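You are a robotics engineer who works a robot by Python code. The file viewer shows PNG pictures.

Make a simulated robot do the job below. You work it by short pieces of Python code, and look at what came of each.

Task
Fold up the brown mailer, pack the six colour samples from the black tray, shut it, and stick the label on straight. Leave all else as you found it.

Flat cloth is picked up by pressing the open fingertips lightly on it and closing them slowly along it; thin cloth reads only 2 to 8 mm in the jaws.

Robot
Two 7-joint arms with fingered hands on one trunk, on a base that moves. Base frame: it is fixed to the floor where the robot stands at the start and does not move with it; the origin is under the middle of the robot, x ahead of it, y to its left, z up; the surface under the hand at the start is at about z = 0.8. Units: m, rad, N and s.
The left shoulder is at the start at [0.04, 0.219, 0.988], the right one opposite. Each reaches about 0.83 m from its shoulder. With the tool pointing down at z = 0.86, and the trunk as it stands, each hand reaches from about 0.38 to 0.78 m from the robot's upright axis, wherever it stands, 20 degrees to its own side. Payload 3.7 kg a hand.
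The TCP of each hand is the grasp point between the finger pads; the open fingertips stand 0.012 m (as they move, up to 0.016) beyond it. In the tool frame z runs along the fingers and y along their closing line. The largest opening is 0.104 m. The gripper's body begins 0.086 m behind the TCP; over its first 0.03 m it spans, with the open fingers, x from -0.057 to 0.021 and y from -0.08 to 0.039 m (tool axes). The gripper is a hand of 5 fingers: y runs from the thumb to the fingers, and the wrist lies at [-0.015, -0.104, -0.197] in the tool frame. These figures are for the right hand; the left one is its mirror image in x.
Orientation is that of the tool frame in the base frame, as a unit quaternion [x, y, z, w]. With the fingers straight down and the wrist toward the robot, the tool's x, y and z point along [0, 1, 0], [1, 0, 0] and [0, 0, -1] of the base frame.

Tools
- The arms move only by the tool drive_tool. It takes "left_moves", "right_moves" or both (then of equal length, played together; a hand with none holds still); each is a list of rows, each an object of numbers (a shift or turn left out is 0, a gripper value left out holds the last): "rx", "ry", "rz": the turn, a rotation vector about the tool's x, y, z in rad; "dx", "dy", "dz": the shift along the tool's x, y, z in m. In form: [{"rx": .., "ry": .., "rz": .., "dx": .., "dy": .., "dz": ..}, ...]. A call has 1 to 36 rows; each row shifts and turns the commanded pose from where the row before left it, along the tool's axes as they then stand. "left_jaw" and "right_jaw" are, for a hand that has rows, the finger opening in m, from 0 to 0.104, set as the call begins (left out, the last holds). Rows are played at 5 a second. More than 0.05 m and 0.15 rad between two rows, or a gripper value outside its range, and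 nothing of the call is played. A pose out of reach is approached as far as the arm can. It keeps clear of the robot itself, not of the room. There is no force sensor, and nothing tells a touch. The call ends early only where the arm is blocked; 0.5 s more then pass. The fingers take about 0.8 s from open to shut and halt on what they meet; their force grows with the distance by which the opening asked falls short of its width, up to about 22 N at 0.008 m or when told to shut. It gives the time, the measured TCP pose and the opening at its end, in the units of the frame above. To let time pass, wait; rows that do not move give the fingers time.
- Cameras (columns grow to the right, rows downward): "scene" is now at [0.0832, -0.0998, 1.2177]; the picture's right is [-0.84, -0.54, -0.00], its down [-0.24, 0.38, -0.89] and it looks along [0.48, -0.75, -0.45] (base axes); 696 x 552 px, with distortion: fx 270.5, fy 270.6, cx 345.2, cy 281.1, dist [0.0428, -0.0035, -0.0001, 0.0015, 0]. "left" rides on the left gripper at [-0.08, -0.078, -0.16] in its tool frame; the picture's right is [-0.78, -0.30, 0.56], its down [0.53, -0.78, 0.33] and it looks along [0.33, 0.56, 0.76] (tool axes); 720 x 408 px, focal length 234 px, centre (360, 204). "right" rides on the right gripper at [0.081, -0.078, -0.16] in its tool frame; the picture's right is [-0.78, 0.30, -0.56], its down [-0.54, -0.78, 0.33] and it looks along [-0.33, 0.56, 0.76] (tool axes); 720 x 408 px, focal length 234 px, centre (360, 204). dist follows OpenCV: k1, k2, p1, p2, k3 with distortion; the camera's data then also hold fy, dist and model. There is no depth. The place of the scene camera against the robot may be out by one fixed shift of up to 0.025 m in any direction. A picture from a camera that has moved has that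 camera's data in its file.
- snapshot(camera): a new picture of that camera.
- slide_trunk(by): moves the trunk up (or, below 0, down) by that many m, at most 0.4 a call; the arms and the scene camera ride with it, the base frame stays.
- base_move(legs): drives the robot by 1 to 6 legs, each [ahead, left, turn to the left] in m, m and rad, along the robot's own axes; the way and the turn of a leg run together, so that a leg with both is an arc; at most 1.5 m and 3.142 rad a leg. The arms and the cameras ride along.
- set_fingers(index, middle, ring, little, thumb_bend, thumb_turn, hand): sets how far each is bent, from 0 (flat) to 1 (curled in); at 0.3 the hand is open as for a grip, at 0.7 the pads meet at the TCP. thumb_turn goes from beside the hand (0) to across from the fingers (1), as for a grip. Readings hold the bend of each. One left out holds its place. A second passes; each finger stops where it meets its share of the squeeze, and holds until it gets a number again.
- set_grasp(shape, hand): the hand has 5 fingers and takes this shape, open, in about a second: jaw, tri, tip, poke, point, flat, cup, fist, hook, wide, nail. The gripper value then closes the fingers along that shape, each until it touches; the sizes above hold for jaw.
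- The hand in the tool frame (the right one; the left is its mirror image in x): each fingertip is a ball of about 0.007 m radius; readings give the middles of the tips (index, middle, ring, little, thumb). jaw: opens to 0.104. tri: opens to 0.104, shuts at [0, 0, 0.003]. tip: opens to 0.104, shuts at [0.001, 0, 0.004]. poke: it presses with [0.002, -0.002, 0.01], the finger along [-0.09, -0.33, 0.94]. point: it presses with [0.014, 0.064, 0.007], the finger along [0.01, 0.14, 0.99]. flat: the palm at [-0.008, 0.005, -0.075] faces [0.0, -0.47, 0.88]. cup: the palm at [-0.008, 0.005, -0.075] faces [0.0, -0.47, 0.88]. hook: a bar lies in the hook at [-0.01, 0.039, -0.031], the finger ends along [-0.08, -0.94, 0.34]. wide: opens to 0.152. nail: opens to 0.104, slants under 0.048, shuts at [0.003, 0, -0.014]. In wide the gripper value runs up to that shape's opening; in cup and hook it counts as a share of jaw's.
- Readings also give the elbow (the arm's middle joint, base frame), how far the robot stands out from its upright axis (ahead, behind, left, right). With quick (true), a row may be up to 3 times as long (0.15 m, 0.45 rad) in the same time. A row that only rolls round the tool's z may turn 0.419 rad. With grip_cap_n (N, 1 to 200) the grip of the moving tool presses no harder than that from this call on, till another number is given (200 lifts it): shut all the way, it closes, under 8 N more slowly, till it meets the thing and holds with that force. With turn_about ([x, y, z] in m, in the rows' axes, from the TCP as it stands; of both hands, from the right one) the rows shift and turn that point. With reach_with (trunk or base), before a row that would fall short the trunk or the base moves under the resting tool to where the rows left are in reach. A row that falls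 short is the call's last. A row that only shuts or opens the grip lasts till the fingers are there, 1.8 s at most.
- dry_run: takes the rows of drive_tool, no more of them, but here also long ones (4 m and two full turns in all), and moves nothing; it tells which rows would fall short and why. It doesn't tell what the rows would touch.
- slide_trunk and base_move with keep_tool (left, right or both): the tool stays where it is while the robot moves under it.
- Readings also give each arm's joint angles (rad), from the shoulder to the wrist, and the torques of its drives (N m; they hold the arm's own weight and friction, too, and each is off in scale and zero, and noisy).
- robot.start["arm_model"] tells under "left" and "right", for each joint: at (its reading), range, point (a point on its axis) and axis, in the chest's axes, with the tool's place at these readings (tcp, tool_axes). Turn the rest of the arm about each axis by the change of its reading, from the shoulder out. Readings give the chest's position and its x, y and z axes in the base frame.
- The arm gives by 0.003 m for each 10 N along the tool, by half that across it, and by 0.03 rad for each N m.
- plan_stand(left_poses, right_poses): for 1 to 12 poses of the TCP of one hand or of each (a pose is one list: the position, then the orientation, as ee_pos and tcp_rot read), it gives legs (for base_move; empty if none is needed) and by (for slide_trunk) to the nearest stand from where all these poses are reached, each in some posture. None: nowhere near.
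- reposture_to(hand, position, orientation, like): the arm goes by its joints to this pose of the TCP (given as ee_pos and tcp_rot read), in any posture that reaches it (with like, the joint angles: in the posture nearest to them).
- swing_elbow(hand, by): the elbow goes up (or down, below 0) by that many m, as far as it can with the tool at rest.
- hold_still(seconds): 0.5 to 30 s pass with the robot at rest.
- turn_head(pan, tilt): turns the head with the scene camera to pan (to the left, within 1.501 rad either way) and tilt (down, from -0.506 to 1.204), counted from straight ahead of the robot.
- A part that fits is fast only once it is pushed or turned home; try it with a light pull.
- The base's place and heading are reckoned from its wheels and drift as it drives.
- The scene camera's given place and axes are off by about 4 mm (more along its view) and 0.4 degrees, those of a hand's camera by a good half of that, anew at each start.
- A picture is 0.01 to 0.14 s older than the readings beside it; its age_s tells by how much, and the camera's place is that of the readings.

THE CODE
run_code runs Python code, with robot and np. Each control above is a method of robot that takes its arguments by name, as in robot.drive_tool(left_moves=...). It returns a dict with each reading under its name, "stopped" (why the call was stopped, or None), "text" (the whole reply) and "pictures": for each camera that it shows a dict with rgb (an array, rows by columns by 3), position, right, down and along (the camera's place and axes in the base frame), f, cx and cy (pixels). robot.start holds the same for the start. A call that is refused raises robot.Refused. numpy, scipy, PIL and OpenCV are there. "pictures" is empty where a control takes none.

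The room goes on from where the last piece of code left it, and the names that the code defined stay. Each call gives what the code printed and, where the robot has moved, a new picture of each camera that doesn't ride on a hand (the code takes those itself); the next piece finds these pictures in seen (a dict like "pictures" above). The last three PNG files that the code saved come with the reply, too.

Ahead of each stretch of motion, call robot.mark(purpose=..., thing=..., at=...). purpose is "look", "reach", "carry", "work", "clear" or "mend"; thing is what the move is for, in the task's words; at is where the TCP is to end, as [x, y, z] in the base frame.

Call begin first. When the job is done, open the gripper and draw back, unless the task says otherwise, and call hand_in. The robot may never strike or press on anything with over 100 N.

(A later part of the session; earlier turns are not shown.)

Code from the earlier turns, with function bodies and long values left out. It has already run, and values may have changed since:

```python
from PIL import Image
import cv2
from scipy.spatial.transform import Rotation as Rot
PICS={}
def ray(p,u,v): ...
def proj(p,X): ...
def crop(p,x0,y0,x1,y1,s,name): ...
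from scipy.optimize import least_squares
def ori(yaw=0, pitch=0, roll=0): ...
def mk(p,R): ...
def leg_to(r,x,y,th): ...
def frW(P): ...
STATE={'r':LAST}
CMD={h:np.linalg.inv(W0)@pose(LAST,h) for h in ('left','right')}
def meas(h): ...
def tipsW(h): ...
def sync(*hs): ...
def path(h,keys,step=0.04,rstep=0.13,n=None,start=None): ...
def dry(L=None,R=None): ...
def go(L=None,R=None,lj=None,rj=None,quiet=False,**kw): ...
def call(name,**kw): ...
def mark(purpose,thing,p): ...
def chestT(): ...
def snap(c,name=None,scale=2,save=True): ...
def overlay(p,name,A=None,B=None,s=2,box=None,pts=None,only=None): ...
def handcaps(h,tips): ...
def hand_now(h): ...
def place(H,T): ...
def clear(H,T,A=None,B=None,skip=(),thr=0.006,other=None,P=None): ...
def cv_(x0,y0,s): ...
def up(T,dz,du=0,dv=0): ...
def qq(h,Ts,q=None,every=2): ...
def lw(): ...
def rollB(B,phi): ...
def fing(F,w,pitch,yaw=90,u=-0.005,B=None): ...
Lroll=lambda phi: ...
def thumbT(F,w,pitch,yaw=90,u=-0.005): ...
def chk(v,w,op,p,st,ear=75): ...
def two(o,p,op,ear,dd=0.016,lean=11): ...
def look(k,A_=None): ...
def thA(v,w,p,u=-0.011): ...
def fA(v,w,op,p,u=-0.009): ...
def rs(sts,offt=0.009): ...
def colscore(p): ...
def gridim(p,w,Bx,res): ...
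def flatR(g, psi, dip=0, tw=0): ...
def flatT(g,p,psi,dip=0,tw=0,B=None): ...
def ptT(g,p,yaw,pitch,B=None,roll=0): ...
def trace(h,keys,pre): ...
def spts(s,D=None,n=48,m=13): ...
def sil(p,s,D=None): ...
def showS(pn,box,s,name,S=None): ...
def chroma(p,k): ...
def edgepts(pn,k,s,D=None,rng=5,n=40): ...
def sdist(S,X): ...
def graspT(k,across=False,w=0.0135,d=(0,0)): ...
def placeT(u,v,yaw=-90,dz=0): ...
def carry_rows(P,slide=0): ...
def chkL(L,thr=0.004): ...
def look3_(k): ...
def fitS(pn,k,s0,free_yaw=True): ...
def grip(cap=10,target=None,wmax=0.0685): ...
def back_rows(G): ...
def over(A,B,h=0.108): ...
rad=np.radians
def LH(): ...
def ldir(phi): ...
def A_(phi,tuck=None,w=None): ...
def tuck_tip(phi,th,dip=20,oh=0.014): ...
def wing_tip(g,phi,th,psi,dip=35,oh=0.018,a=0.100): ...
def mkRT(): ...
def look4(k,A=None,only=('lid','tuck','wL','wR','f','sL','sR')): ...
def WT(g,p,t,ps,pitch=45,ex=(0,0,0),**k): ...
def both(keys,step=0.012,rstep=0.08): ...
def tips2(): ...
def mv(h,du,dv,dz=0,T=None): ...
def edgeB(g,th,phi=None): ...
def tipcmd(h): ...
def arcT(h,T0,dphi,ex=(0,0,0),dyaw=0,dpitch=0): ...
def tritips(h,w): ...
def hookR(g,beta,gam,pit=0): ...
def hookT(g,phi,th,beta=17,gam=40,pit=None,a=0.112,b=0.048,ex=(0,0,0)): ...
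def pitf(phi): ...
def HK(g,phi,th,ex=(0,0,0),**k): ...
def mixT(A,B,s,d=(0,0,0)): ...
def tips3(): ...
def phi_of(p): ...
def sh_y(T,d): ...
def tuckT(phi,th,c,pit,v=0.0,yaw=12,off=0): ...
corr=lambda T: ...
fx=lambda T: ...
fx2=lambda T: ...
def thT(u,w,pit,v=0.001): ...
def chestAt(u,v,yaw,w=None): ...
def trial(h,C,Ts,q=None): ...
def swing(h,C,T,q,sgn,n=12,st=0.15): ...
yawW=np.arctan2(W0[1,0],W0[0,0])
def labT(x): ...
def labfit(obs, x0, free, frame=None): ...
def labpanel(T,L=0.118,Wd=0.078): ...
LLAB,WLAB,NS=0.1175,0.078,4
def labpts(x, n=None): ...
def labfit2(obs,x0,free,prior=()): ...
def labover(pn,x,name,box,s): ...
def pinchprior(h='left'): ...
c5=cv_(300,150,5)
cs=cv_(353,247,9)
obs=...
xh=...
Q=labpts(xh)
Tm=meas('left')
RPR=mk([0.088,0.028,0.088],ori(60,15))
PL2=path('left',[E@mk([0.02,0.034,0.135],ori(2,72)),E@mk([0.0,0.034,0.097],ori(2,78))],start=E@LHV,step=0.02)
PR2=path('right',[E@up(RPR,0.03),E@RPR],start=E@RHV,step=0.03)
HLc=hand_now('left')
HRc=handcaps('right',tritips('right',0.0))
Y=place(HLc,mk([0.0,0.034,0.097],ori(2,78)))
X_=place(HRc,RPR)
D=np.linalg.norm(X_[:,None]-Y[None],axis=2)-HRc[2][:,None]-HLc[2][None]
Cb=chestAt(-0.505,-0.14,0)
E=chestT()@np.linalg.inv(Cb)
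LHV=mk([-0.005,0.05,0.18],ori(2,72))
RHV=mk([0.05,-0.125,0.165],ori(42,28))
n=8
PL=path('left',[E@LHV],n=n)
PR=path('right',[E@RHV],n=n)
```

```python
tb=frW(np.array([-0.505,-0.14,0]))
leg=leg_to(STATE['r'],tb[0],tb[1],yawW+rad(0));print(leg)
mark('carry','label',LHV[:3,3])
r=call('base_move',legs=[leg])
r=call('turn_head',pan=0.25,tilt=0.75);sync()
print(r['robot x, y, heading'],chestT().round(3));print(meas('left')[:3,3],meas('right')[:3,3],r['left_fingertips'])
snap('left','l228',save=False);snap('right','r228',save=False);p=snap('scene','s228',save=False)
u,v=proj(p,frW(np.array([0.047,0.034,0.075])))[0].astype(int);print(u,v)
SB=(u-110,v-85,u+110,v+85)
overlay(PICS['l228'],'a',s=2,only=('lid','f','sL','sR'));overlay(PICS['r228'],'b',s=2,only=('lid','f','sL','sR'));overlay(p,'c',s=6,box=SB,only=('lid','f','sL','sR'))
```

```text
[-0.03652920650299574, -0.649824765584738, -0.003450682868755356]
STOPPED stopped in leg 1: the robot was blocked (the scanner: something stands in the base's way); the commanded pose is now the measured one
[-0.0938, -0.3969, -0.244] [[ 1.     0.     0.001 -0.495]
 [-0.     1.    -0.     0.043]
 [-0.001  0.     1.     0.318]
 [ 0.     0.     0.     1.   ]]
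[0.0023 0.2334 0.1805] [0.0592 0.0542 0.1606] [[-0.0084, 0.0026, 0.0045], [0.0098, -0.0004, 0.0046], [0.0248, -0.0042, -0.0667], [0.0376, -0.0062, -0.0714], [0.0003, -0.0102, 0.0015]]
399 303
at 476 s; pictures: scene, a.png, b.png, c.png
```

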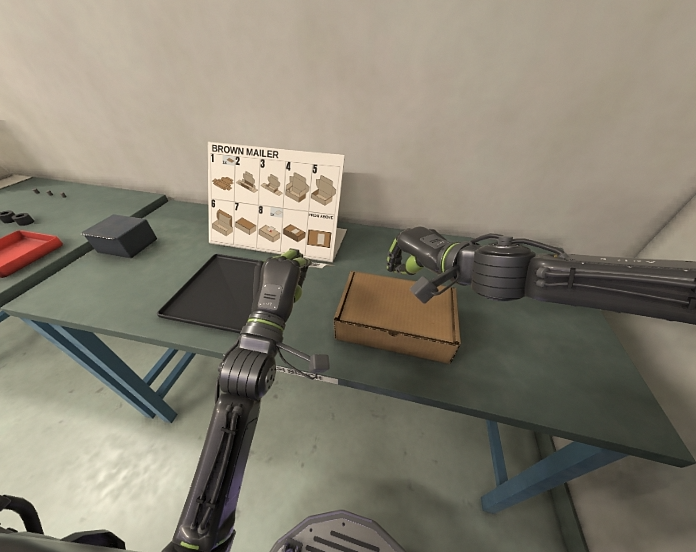

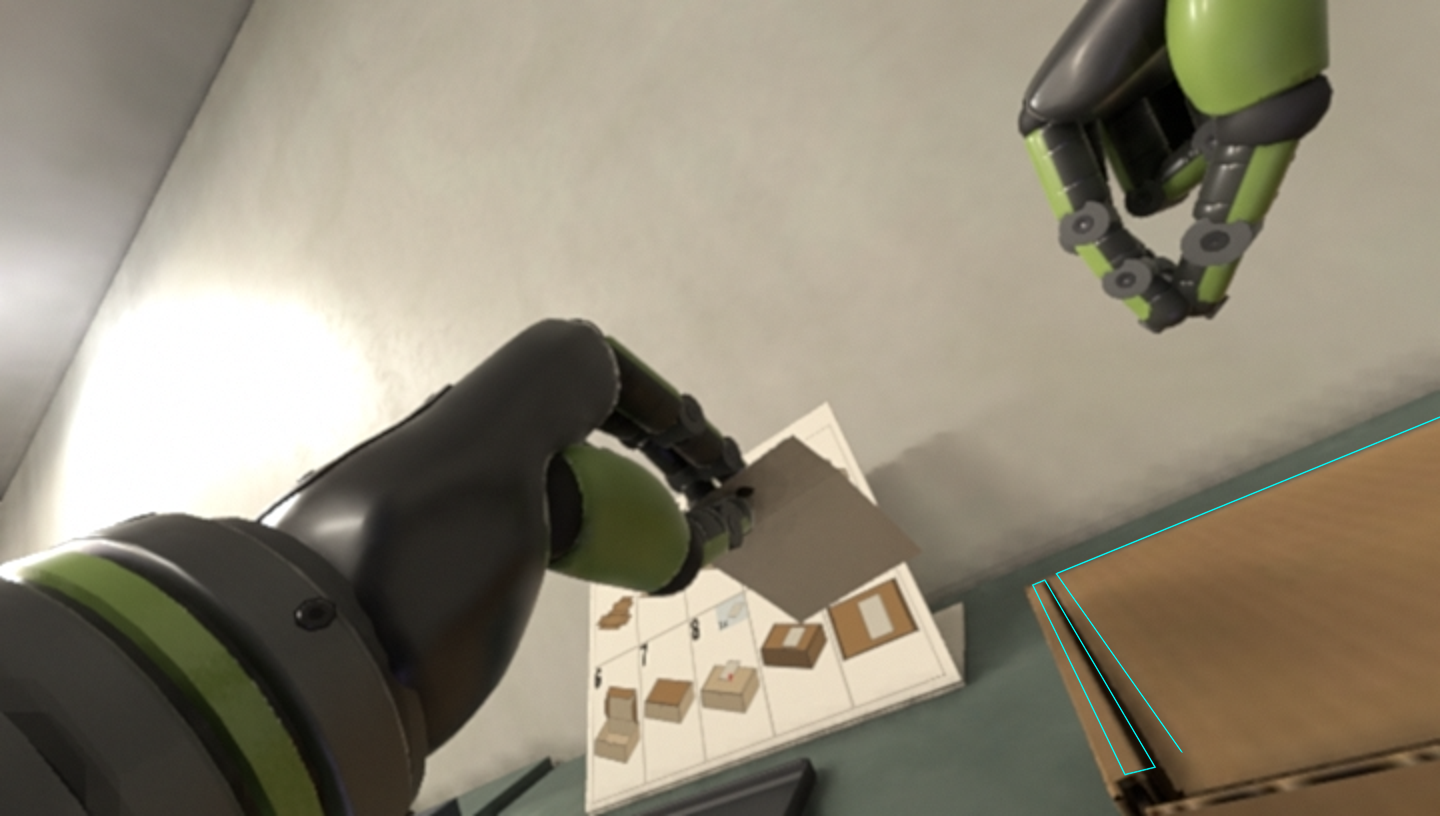

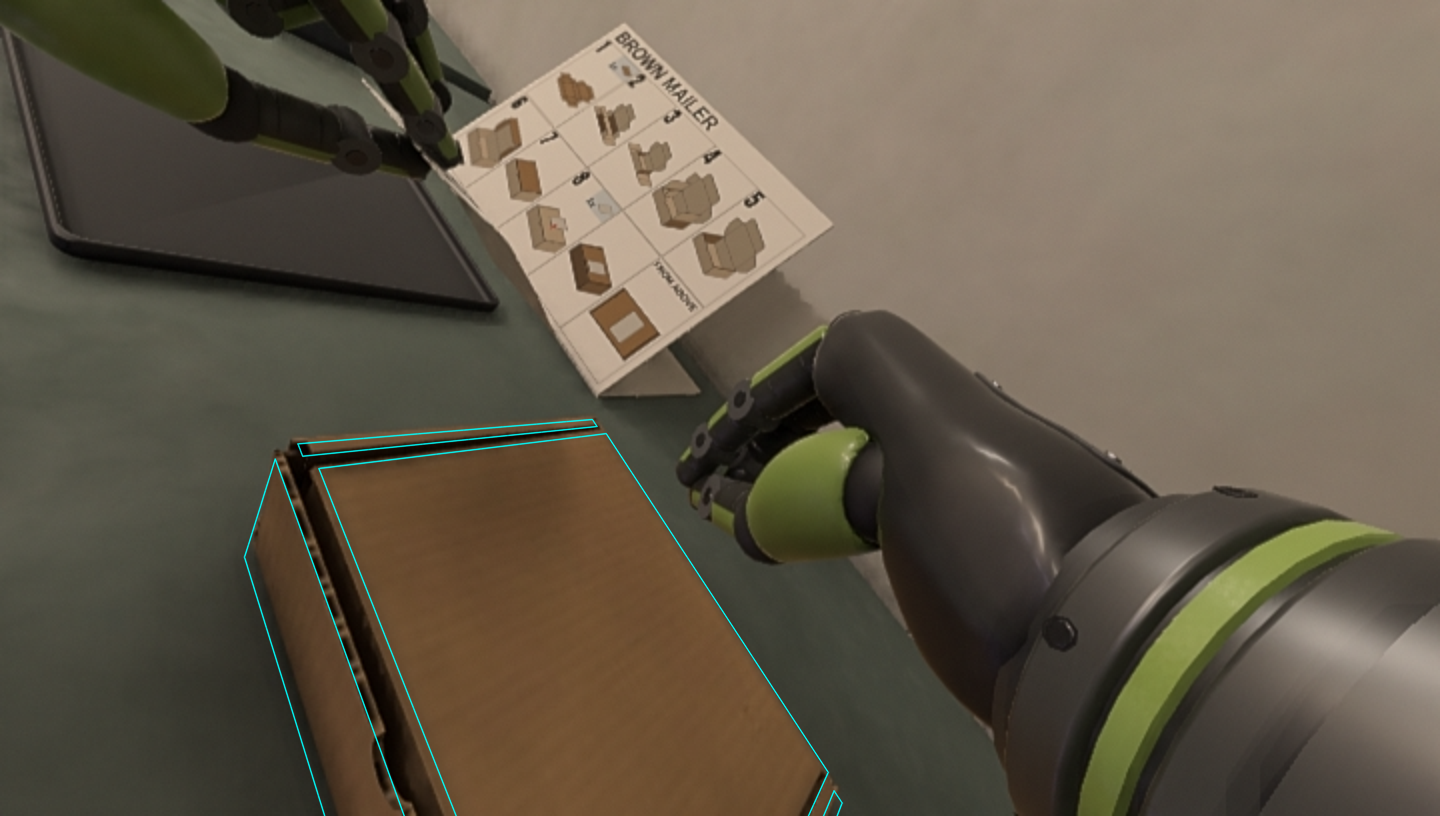

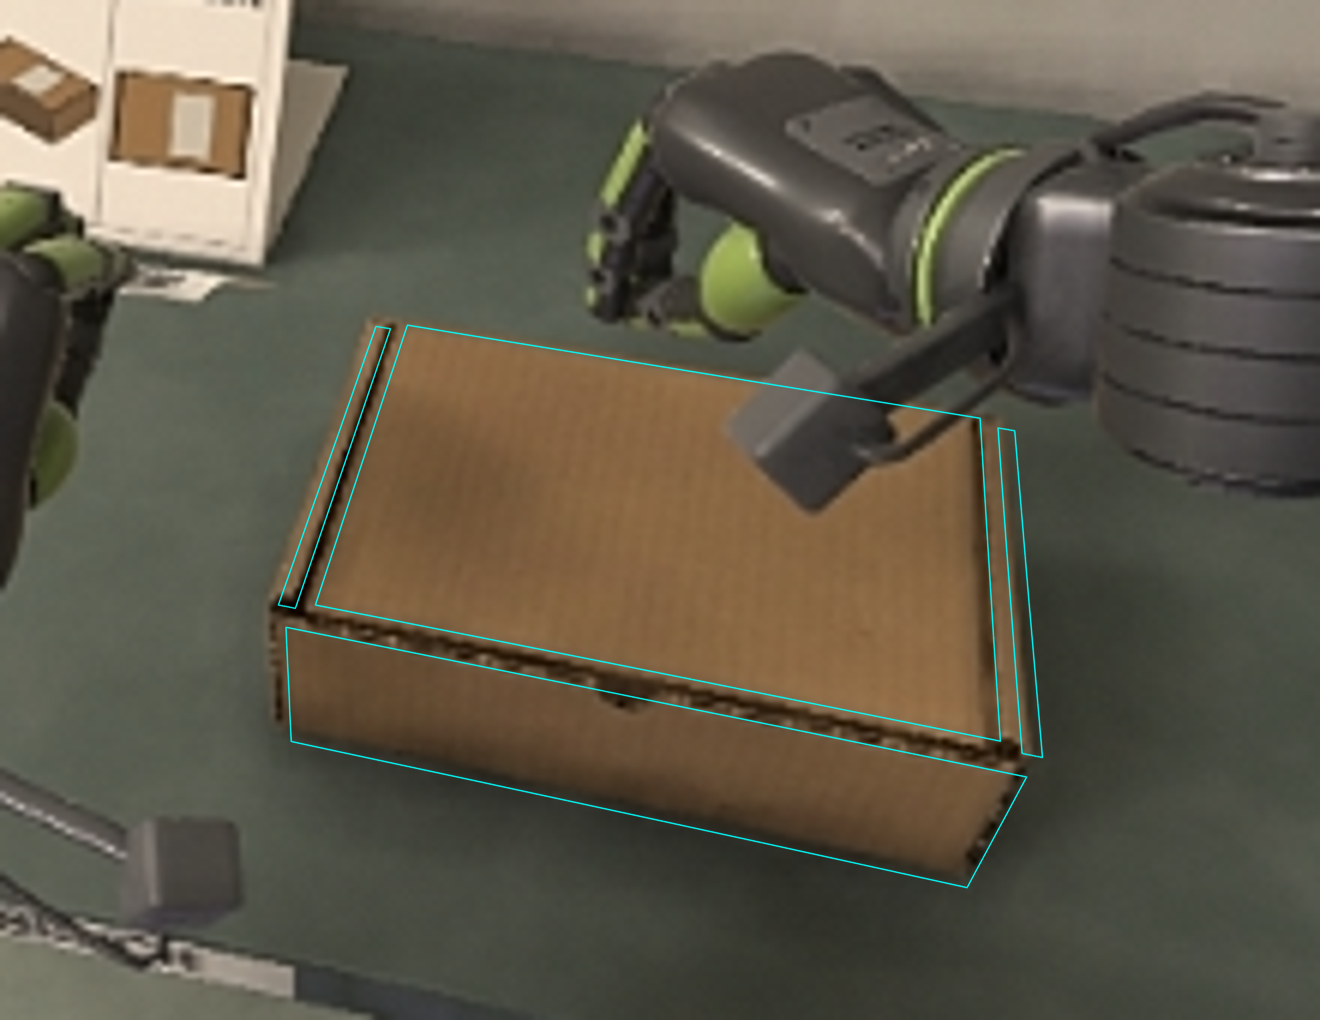

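```python
print(STATE['r']['stands out'])
LHV=mk([0.005,0.04,0.17],ori(2,72));RHV=mk([0.06,-0.125,0.15],ori(35,25))
n=10;PL=path('left',[LHV],n=n);PR=path('right',[RHV],n=n)
PL2=path('left',[mk([0.02,0.034,0.135],ori(2,72)),mk([0.0,0.034,0.097],ori(2,80)),mk([-0.06,0.034,0.10],ori(2,80))],start=LHV,step=0.02)
RPR=mk([0.088,0.028,0.088],ori(50,15))
PR2=path('right',[up(RPR,0.03),RPR],start=RHV,step=0.03)
r=dry(PL+PL2,PR+PR2)
qq('left',PL+PL2,every=2);qq('right',PR+PR2,every=3)
```

```text
[0.589, 0.37, 0.276, 0.448]
every row is in reach
left fingertips at the last pose, as now bent (base frame): [[0.333, -0.523, 0.903], [0.337, -0.505, 0.901], [0.272, -0.476, 0.909], [0.269, -0.463, 0.908], [0.331, -0.514, 0.891]]
right fingertips at the last pose, as now bent (base frame): [[0.469, -0.544, 0.889], [0.48, -0.561, 0.889], [0.47, -0.587, 0.953], [0.474, -0.598, 0.957], [0.471, -0.555, 0.889]]
0 [0.003 0.214 0.179] wd 0.299 [-0.13 -0.14 -0.08  2.25 -0.19 -0.23  0.01]  margin 0.26
2 [0.003 0.175 0.177] wd 0.308 [-0.15 -0.26 -0.16  2.22 -0.28 -0.18 -0.05]  margin 0.14
4 [0.004 0.136 0.175] wd 0.322 [-0.18 -0.39 -0.22  2.16 -0.35 -0.12 -0.1 ]  margin 0.02
6 [0.004 0.098 0.173] wd 0.339 [-0.18 -0.4  -0.33  2.09 -1.29 -0.14  0.77]  margin 0.0
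8 [0.005 0.059 0.171] wd 0.36 [-0.16 -0.4  -0.44  2.01 -1.73 -0.24  1.17]  margin 0.0
10 [0.015 0.037 0.155] wd 0.388 [-0.08 -0.34 -0.51  1.89 -1.85 -0.38  1.34]  margin 0.06
12 [0.017 0.034 0.12 ] wd 0.415 [-0.02 -0.19 -0.59  1.78 -1.97 -0.55  1.6 ]  margin 0.21
14 [-0.006  0.034  0.097] wd 0.434 [ 0.   -0.06 -0.72  1.69 -2.13 -0.77  1.85]  margin 0.34
16 [-0.042  0.034  0.098] wd 0.415 [-0.09 -0.03 -0.76  1.78 -2.16 -0.79  1.82]  margin 0.37
17 [-0.06   0.034  0.1  ] wd 0.405 [-0.13 -0.02 -0.78  1.82 -2.18 -0.81  1.8 ]  margin 0.38
0 [0.059 0.036 0.16 ] wd 0.396 [ 1.81  0.63 -1.99  1.87  0.47 -0.44  1.38]  margin 0.57
3 [ 0.059 -0.018  0.156] wd 0.386 [ 1.86  0.76 -2.06  1.91  0.5  -0.38  1.34]  margin 0.5
6 [ 0.06  -0.071  0.153] wd 0.383 [ 1.94  0.87 -2.16  1.92  0.55 -0.3   1.28]  margin 0.4
9 [ 0.06  -0.125  0.15 ] wd 0.386 [ 2.05  0.95 -2.31  1.91  0.61 -0.21  1.21]  margin 0.25
12 [ 0.075 -0.043  0.146] wd 0.421 [ 2.11  0.61 -2.42  1.76  0.78 -0.09  1.24]  margin 0.15
15 [0.088 0.028 0.116] wd 0.466 [ 2.08  0.28 -2.54  1.54  0.88  0.09  1.3 ]  margin 0.03
16 [0.088 0.028 0.088] wd 0.469 [ 1.98  0.32 -2.47  1.53  0.85  0.03  1.24]  margin 0.1
at 476 s; pictures: scene
```

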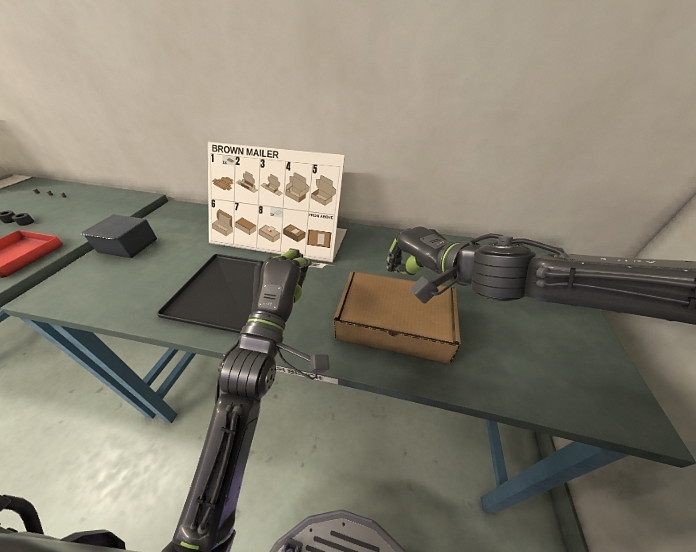

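```python
LHV=mk([0.012,0.036,0.165],ori(2,72))
n=13;PL=path('left',[mk([0.005,0.13,0.185],ori(2,67)),LHV],n=n);PR=path('right',[RHV],n=10)
r=dry(PL,PR)
mark('carry','label',LHV[:3,3])
go(PL,PR)
print(STATE['r']['left_fingertips'])
def look5(k,x=None):
    snap('left',f'l{k}',save=False);snap('right',f'r{k}',save=False);snap('scene',f's{k}',save=False)
    for c,nm,bx,s in (('l','a',(300,130,620,408),4),('r','b',(60,40,420,340),4),('s','c',SB,6)):
        if x is None:crop(PICS[f'{c}{k}'],*bx,s,nm)
        else:labover(f'{c}{k}',x,nm,bx,s)
look5(229);print(SB)
```

```text
every row is in reach
left fingertips at the last pose, as now bent (base frame): [[0.403, -0.538, 0.967], [0.407, -0.52, 0.966], [0.343, -0.492, 0.983], [0.341, -0.479, 0.983], [0.4, -0.529, 0.957]]
right fingertips at the last pose, as now bent (base frame): [[0.408, -0.685, 0.952], [0.414, -0.704, 0.951], [0.387, -0.73, 1.01], [0.388, -0.743, 1.014], [0.407, -0.696, 0.95]]
left pos [0.0128 0.0354 0.1651] err mm [ 0.8 -0.6  0.1] rot 0.007 w 0.0 q [ 0.48  0.2  -1.11  1.93 -1.25 -1.2   1.3 ] elb [-0.3   0.31  0.04]
   tips [[17.9, 27.0, 164.6], [16.5, 43.9, 164.3], [-52.5, 58.3, 182.1], [-58.0, 70.9, 181.7], [11.1, 35.7, 154.9]]
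right pos [ 0.0602 -0.1232  0.1494] err mm [ 0.2  1.8 -0.6] rot 0.003 w 0.0 q [ 2.05  0.94 -2.31  1.91  0.62 -0.22  1.21] elb [-0.28 -0.42  0.4 ]
   tips [[57.6, -112.9, 148.0], [68.0, -129.9, 147.3], [49.6, -162.0, 206.9], [53.1, -173.7, 210.1], [59.8, -124.4, 147.1]]
[[-0.0086, 0.001, 0.0047], [0.0083, 0.0005, 0.004], [0.0248, -0.0042, -0.0667], [0.0376, -0.0062, -0.0714], [0.0003, -0.0102, 0.0015]]
(np.int64(289), np.int64(218), np.int64(509), np.int64(388))
at 482 s; pictures: scene, a.png, b.png, c.png
```

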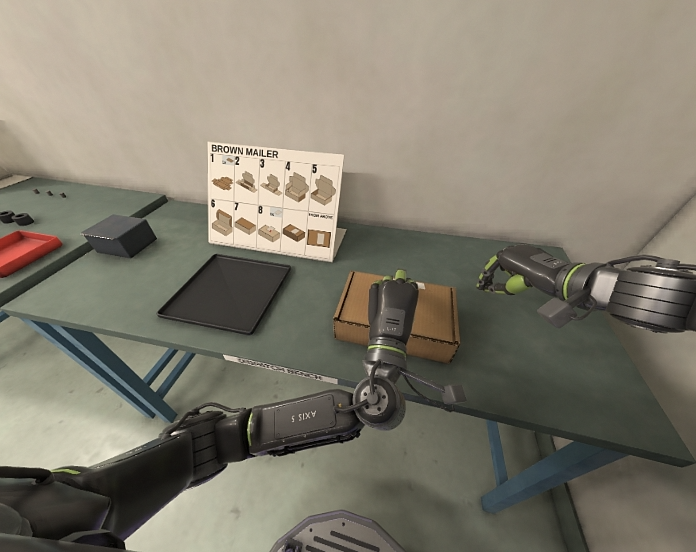

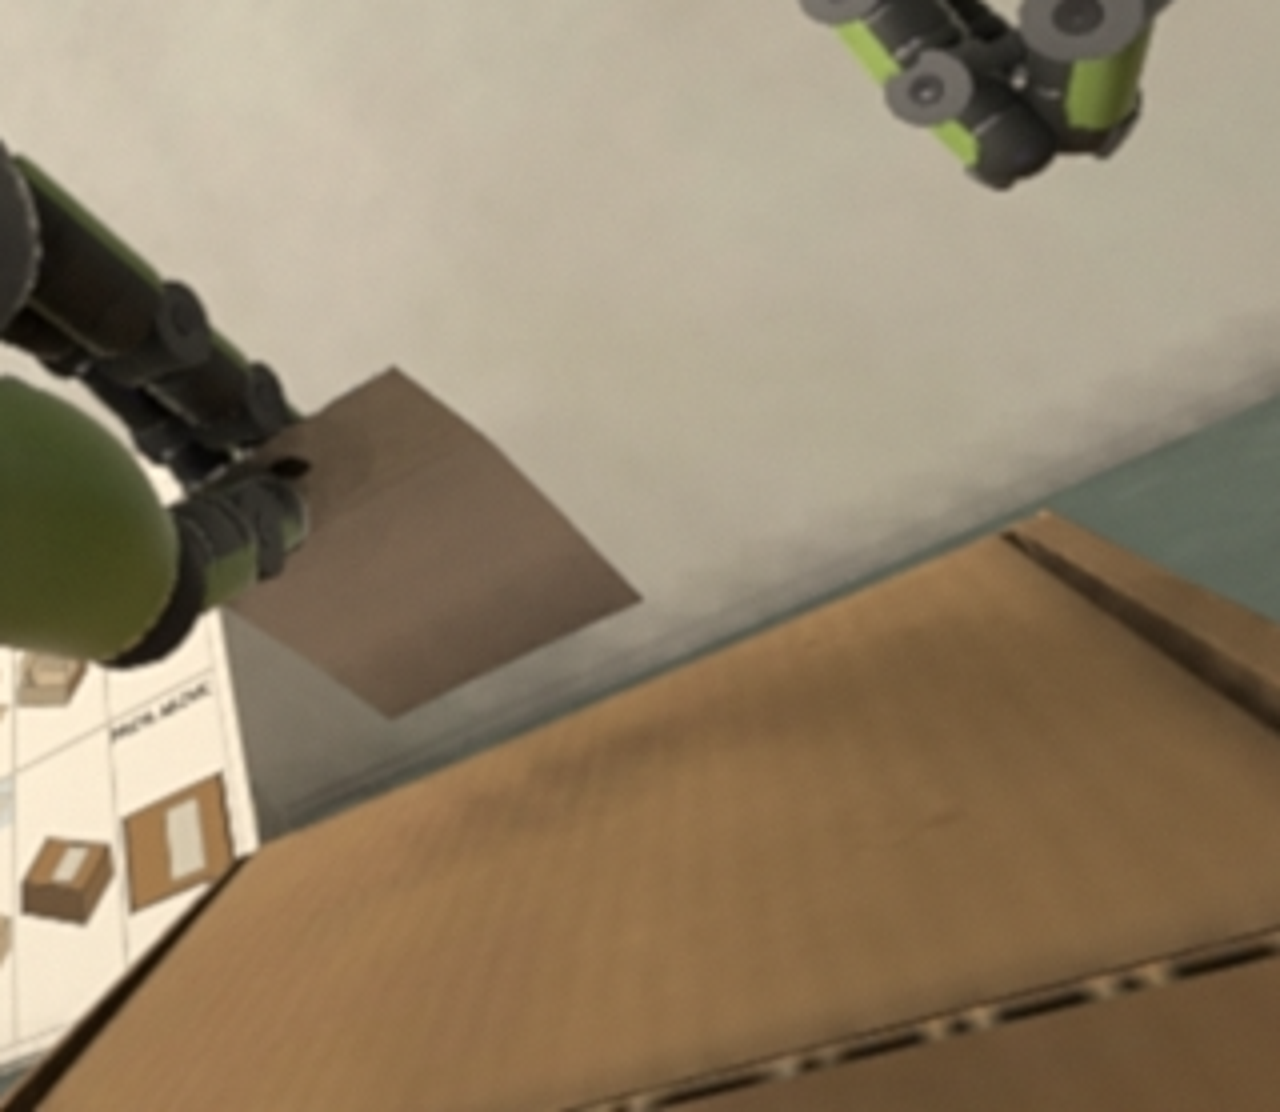

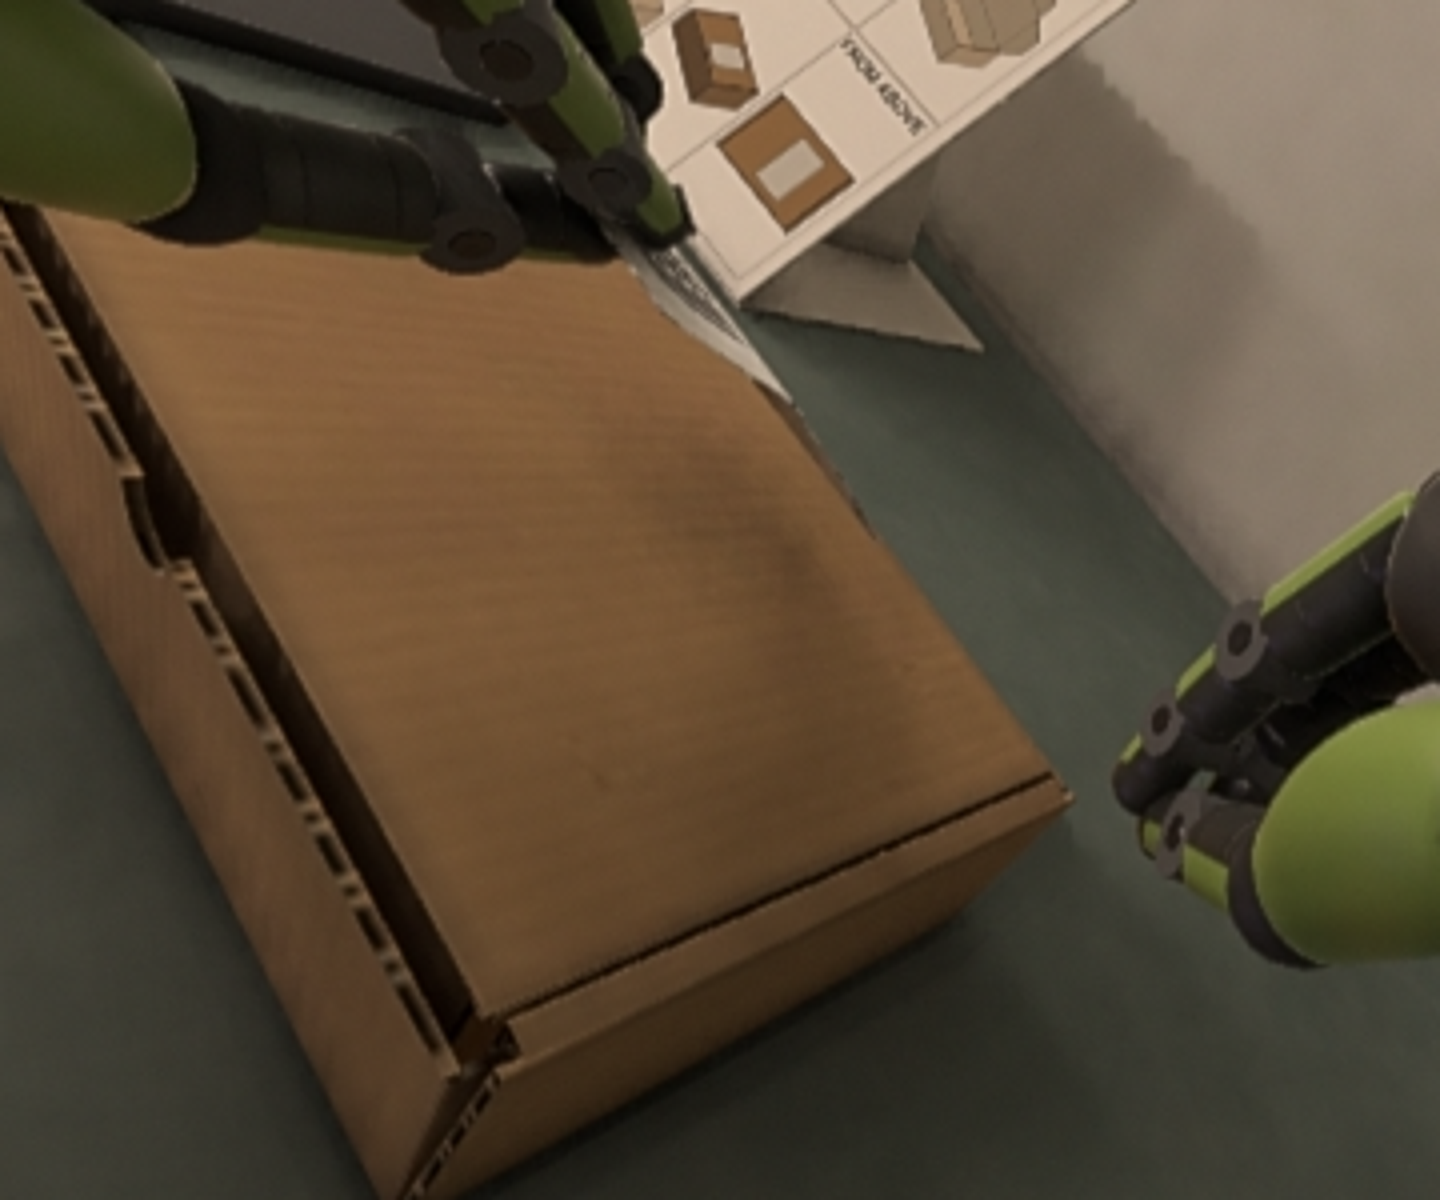

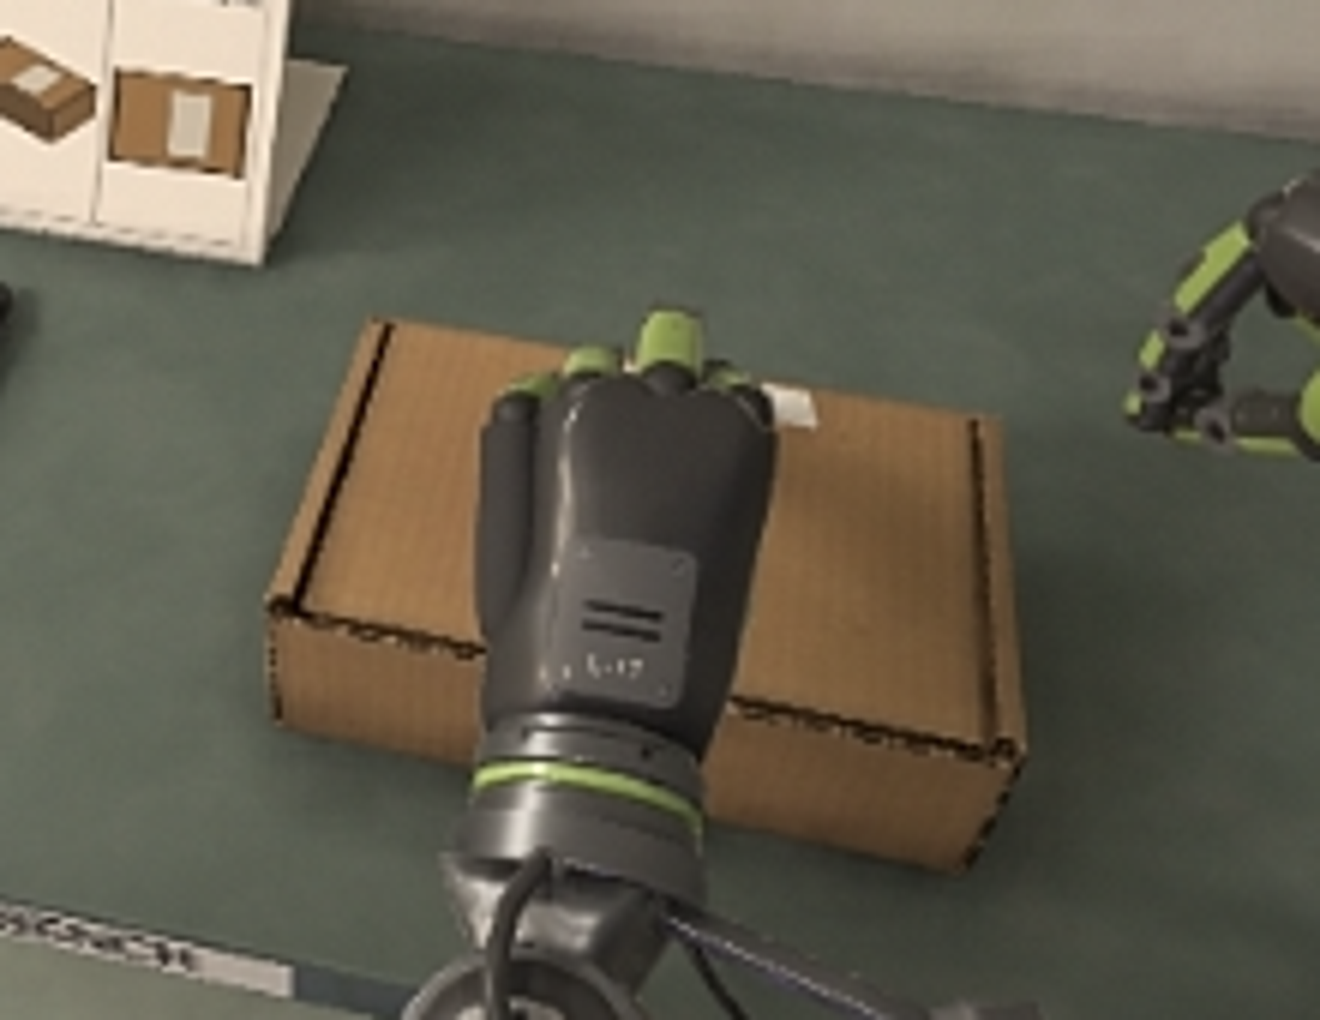

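```python
cl=cv_(300,130,4);cr=cv_(60,40,4);cs=cv_(289,218,6)
obsL=[('r229','FR',*cr(482,1018)),('r229','BR',*cr(1050,772)),('r229',('FR','FL'),*cr(200,497)),('r229',('FR','FL'),*cr(92,290)),('r229',('BR','BL'),*cr(960,643)),('r229',('BR','BL'),*cr(885,548)),
('r228','FL',314,470),('r228','BR',823,772),('r228',('BR','BL'),640,485),('r228',('FR','FL'),420,748),('r228',('FL','BL'),500,444),
('l229',('BR','BL'),*cl(400,791)),('l229',('BR','BL'),*cl(900,578)),('l229',('FR','FL'),*cl(1000,991)),('l229',('FR','FL'),*cl(700,1074)),('l229',('BR','FR'),*cl(1200,685)),('l228',('BR','BL'),1200,515)]
xlid=labfit(obsL,[0.049,0.034,0.074,0.4,0,0,0.16,0.232],[0,1,2,3,4,6,7])
obs=[('l229',(0,0),*cl(394,366)),('l229',(1,0),*cl(487,440)),('l229',(4,0),*cl(643,599)),('l229',(4,1),*cl(392,720)),('l229',((0,0),(0,1)),*cl(215,480)),('l229',((2,1),(3,1)),*cl(235,610)),('l229',((2,0),(3,0)),*cl(560,515)),('r229',(1,0),*cr(793,402)),('r229',(0,0),*cr(672,322)),('r229',(4,0),*cr(876,540)),('s229',(0,0),*cs(817,428)),('s229',(1,0),*cs(808,391))]
x0=xh.copy();x0[:3]=[0.002,0.035,0.167]
xh=labfit2(obs,x0,list(range(9)),prior=[pinchprior(),lambda x,Q:(x[7]-x[6]*0.45)*0.3,lambda x,Q:(x[8]-x[6]*0.12)*0.3])
Q=labpts(xh);print(Q.round(4).tolist());Tm=meas('left');print(((Q.mean(1)-Tm[:3,3])@Tm[:3,:3]).round(4))
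labover('l229',xh,'a',(300,170,520,350),6);labover('r229',xh,'b',(160,50,320,200),8);labover('s229',xh,'c',(370,255,450,310),14)
```

```text
[ 0.0502  0.0372  0.0712 -0.5753 -2.122   0.      0.1546  0.2295] res [ 0.2 -1.   0.8 -0.2 -1.1 -0.9 -0.  -1.1 -0.4 -0.3 -0.7  0.5  0.8  1.4
 -0.6 -0.5 -0.1  0.8 -0.2  0.6  0.4]
[ 0.0057  0.0337  0.166   2.5554 28.0161  1.6246  7.5278  4.3214  1.1554] res [ 4.4  1.1 -1.9 -2.6  0.9  2.3 -0.8 -0.   0.9 -0.3  0.4 -4.9 -3.4  2.2
 -0.8  3.6  0.9 -0.4  0.6 -0.4  2.7 -1.6  0.3  0.1]
[[[0.0069, -0.0053, 0.165], [0.0045, 0.0726, 0.167]], [[0.0328, -0.0042, 0.1512], [0.0304, 0.0738, 0.1532]], [[0.0567, -0.003, 0.1342], [0.0542, 0.075, 0.1361]], [[0.0792, -0.0018, 0.1153], [0.0768, 0.0761, 0.1173]], [[0.1013, -0.0006, 0.0961], [0.0989, 0.0773, 0.098]]]
[[-0.0016 -0.0014 -0.0071]
 [-0.0012 -0.0064  0.0218]
 [-0.0008 -0.0151  0.0499]
 [-0.0004 -0.0259  0.0772]
 [ 0.0001 -0.0373  0.1042]]
at 482 s; pictures: a.png, b.png, c.png
```

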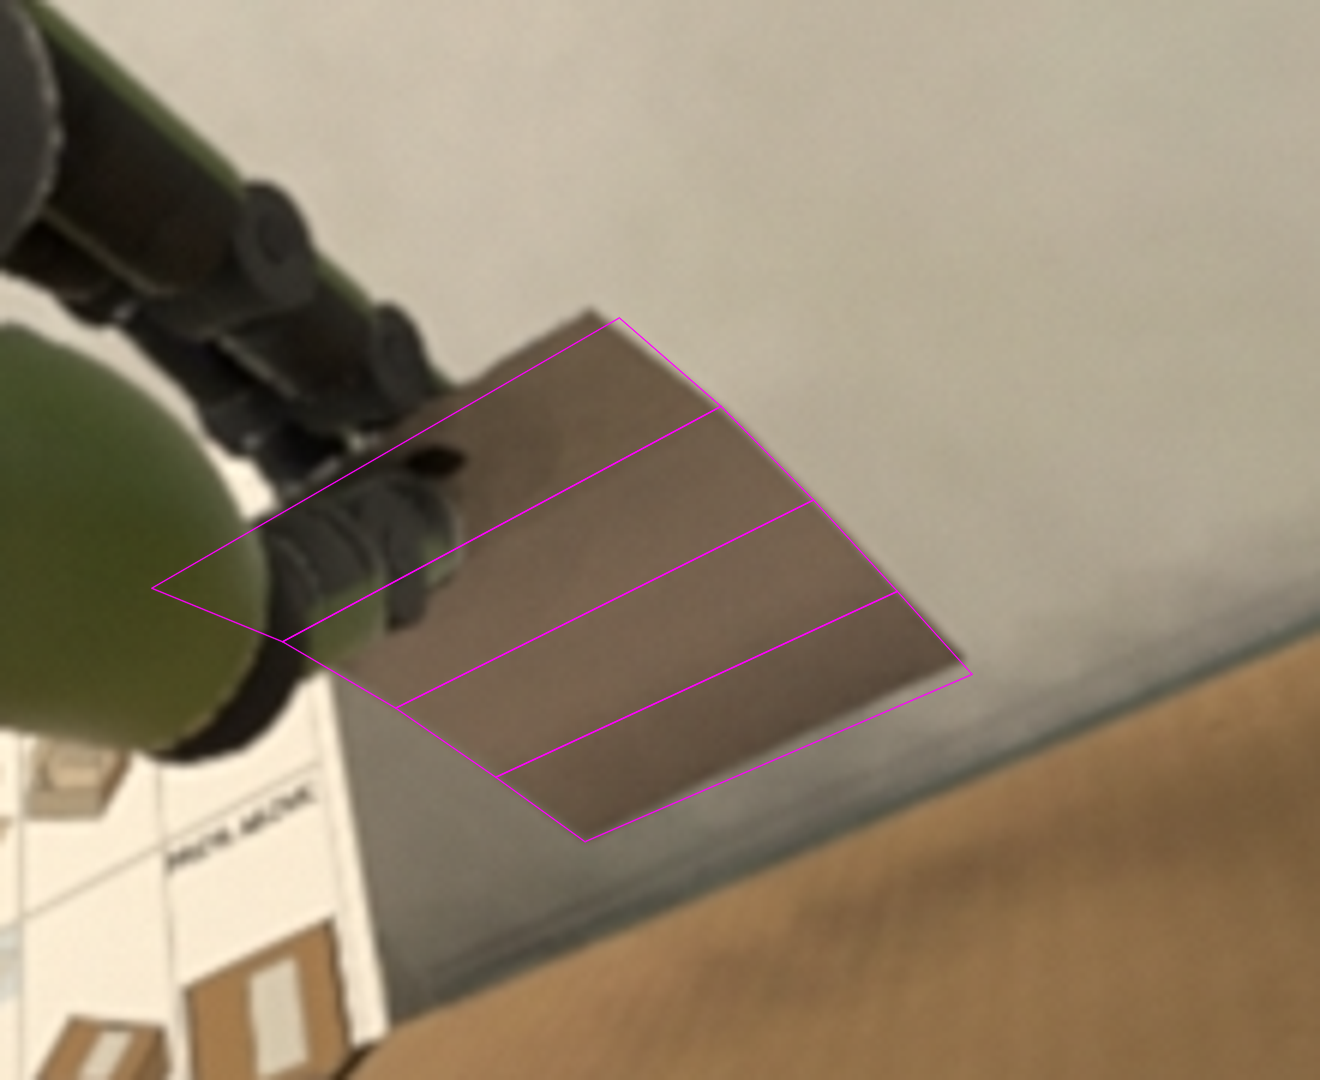

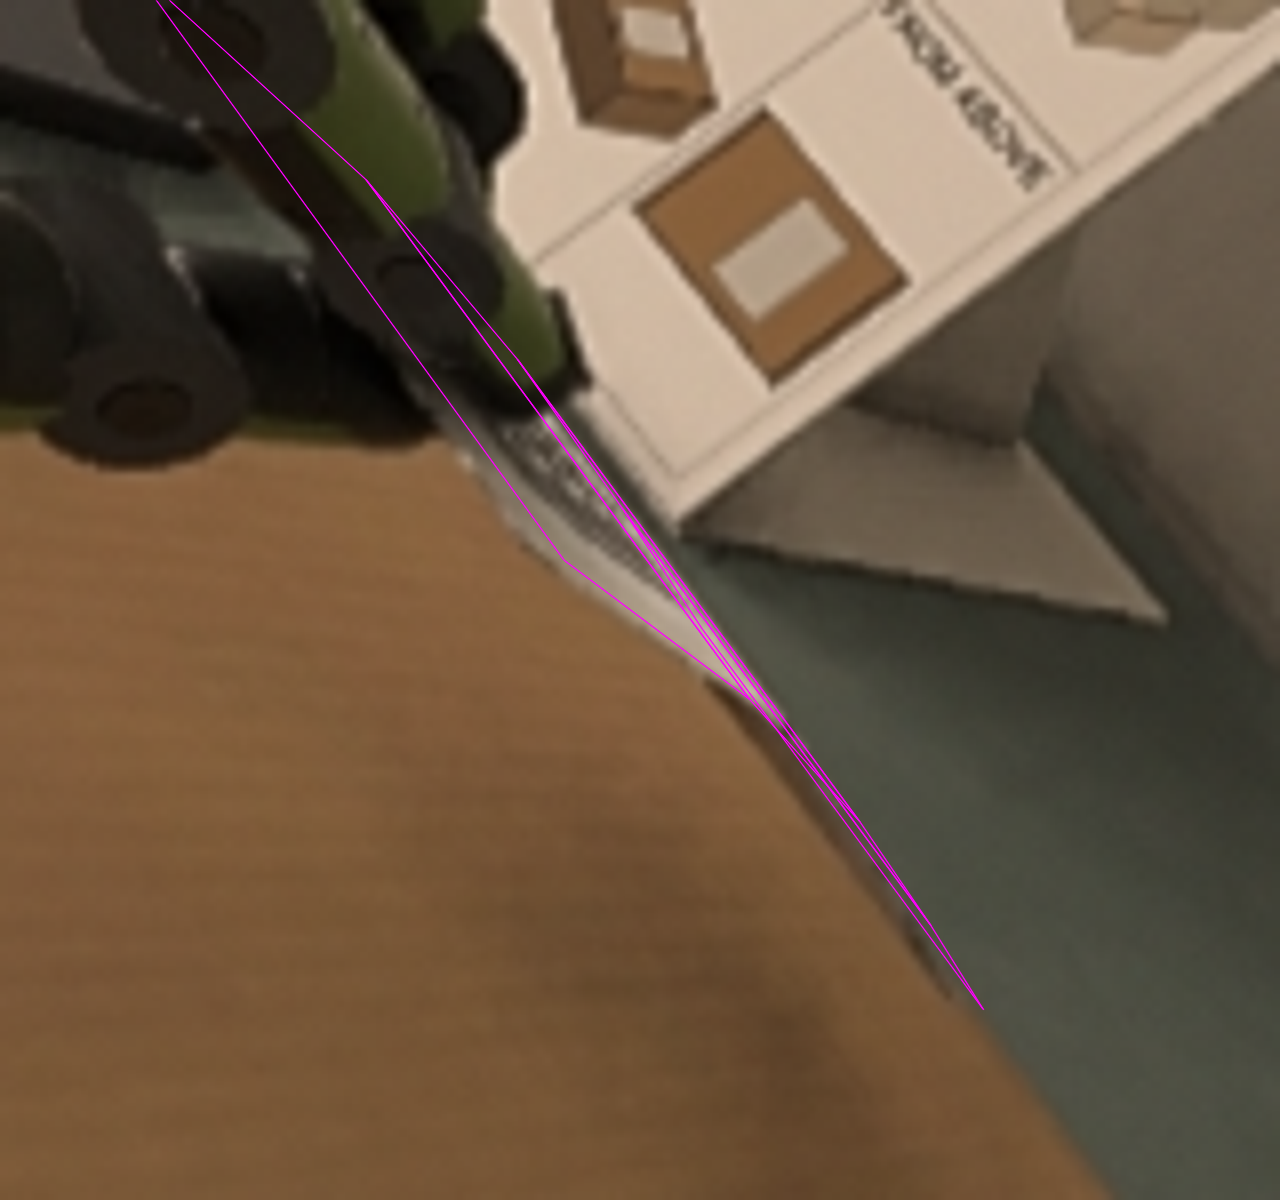

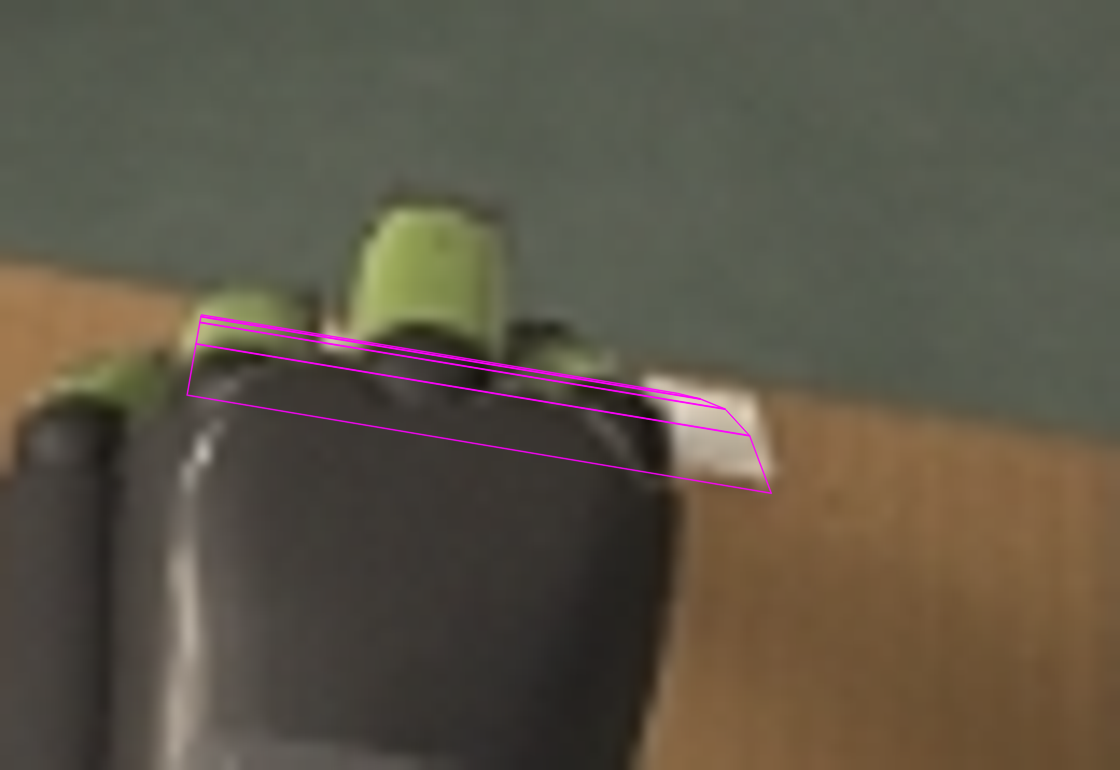

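```python
NS=3
obs=[('l229',(0,0),*cl(394,366)),('l229',(1,0),*cl(487,440)),('l229',(3,0),*cl(643,599)),('l229',(3,1),*cl(392,720)),('l229',((0,0),(0,1)),*cl(215,480)),('l229',((1,1),(2,1)),*cl(235,610)),('l229',((1,0),(2,0)),*cl(540,493)),('r229',(1,0),*cr(793,402)),('r229',(0,0),*cr(660,309)),('r229',(3,0),*cr(876,540)),('s229',(0,0),*cs(817,428)),('s229',(1,0),*cs(808,391))]
xh=labfit2(obs,xh,list(range(8)),prior=[pinchprior()])
Q=labpts(xh);print(Q.round(4).tolist());Tm=meas('left');print(((Q.mean(1)-Tm[:3,3])@Tm[:3,:3]).round(4))
xh1=labfit2(obs[:7],xh,list(range(8)),prior=[pinchprior()]);print(labpts(xh1).round(4).tolist())
labover('l229',xh,'a',(300,170,520,350),6);labover('r229',xh,'b',(160,50,320,200),8);crop(PICS['r225'],100,0,220,70,10,'c')
```

```text
[ 0.0024  0.0346  0.1665  1.5605 26.2268  0.256   6.3082 17.1385  1.1554] res [ 1.   0.3  0.4 -0.4  0.5  1.  -1.3  0.5 -0.  -0.4  1.3 -0.6 -1.3  0.2
 -0.8  2.   0.6 -0.8  1.4 -0.9  1.5 -0.9]
[[[0.0033, -0.0044, 0.1663], [0.0014, 0.0736, 0.1666]], [[0.0385, -0.0035, 0.149], [0.0365, 0.0745, 0.1493]], [[0.0715, -0.0025, 0.1279], [0.0695, 0.0754, 0.1283]], [[0.0968, -0.0018, 0.0981], [0.0948, 0.0762, 0.0984]]]
[[-0.0006 -0.002  -0.0104]
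 [-0.0007 -0.0074  0.0284]
 [-0.0008 -0.0171  0.0663]
 [-0.0009 -0.0375  0.0998]]
[ 0.0022  0.0351  0.1665  0.9717 26.5908 -0.118   8.8033  9.471   1.1554] res [ 0.   0.5  0.  -0.2  0.6  0.1 -0.7 -0.2 -0.  -1.1  0.8 -0.7]
[[[0.0029, -0.0038, 0.1665], [0.0015, 0.0741, 0.1664]], [[0.038, -0.0033, 0.149], [0.0366, 0.0747, 0.1489]], [[0.0699, -0.0027, 0.1263], [0.0685, 0.0753, 0.1262]], [[0.0976, -0.0023, 0.0987], [0.0962, 0.0757, 0.0986]]]
at 482 s; pictures: a.png, b.png, c.png
```

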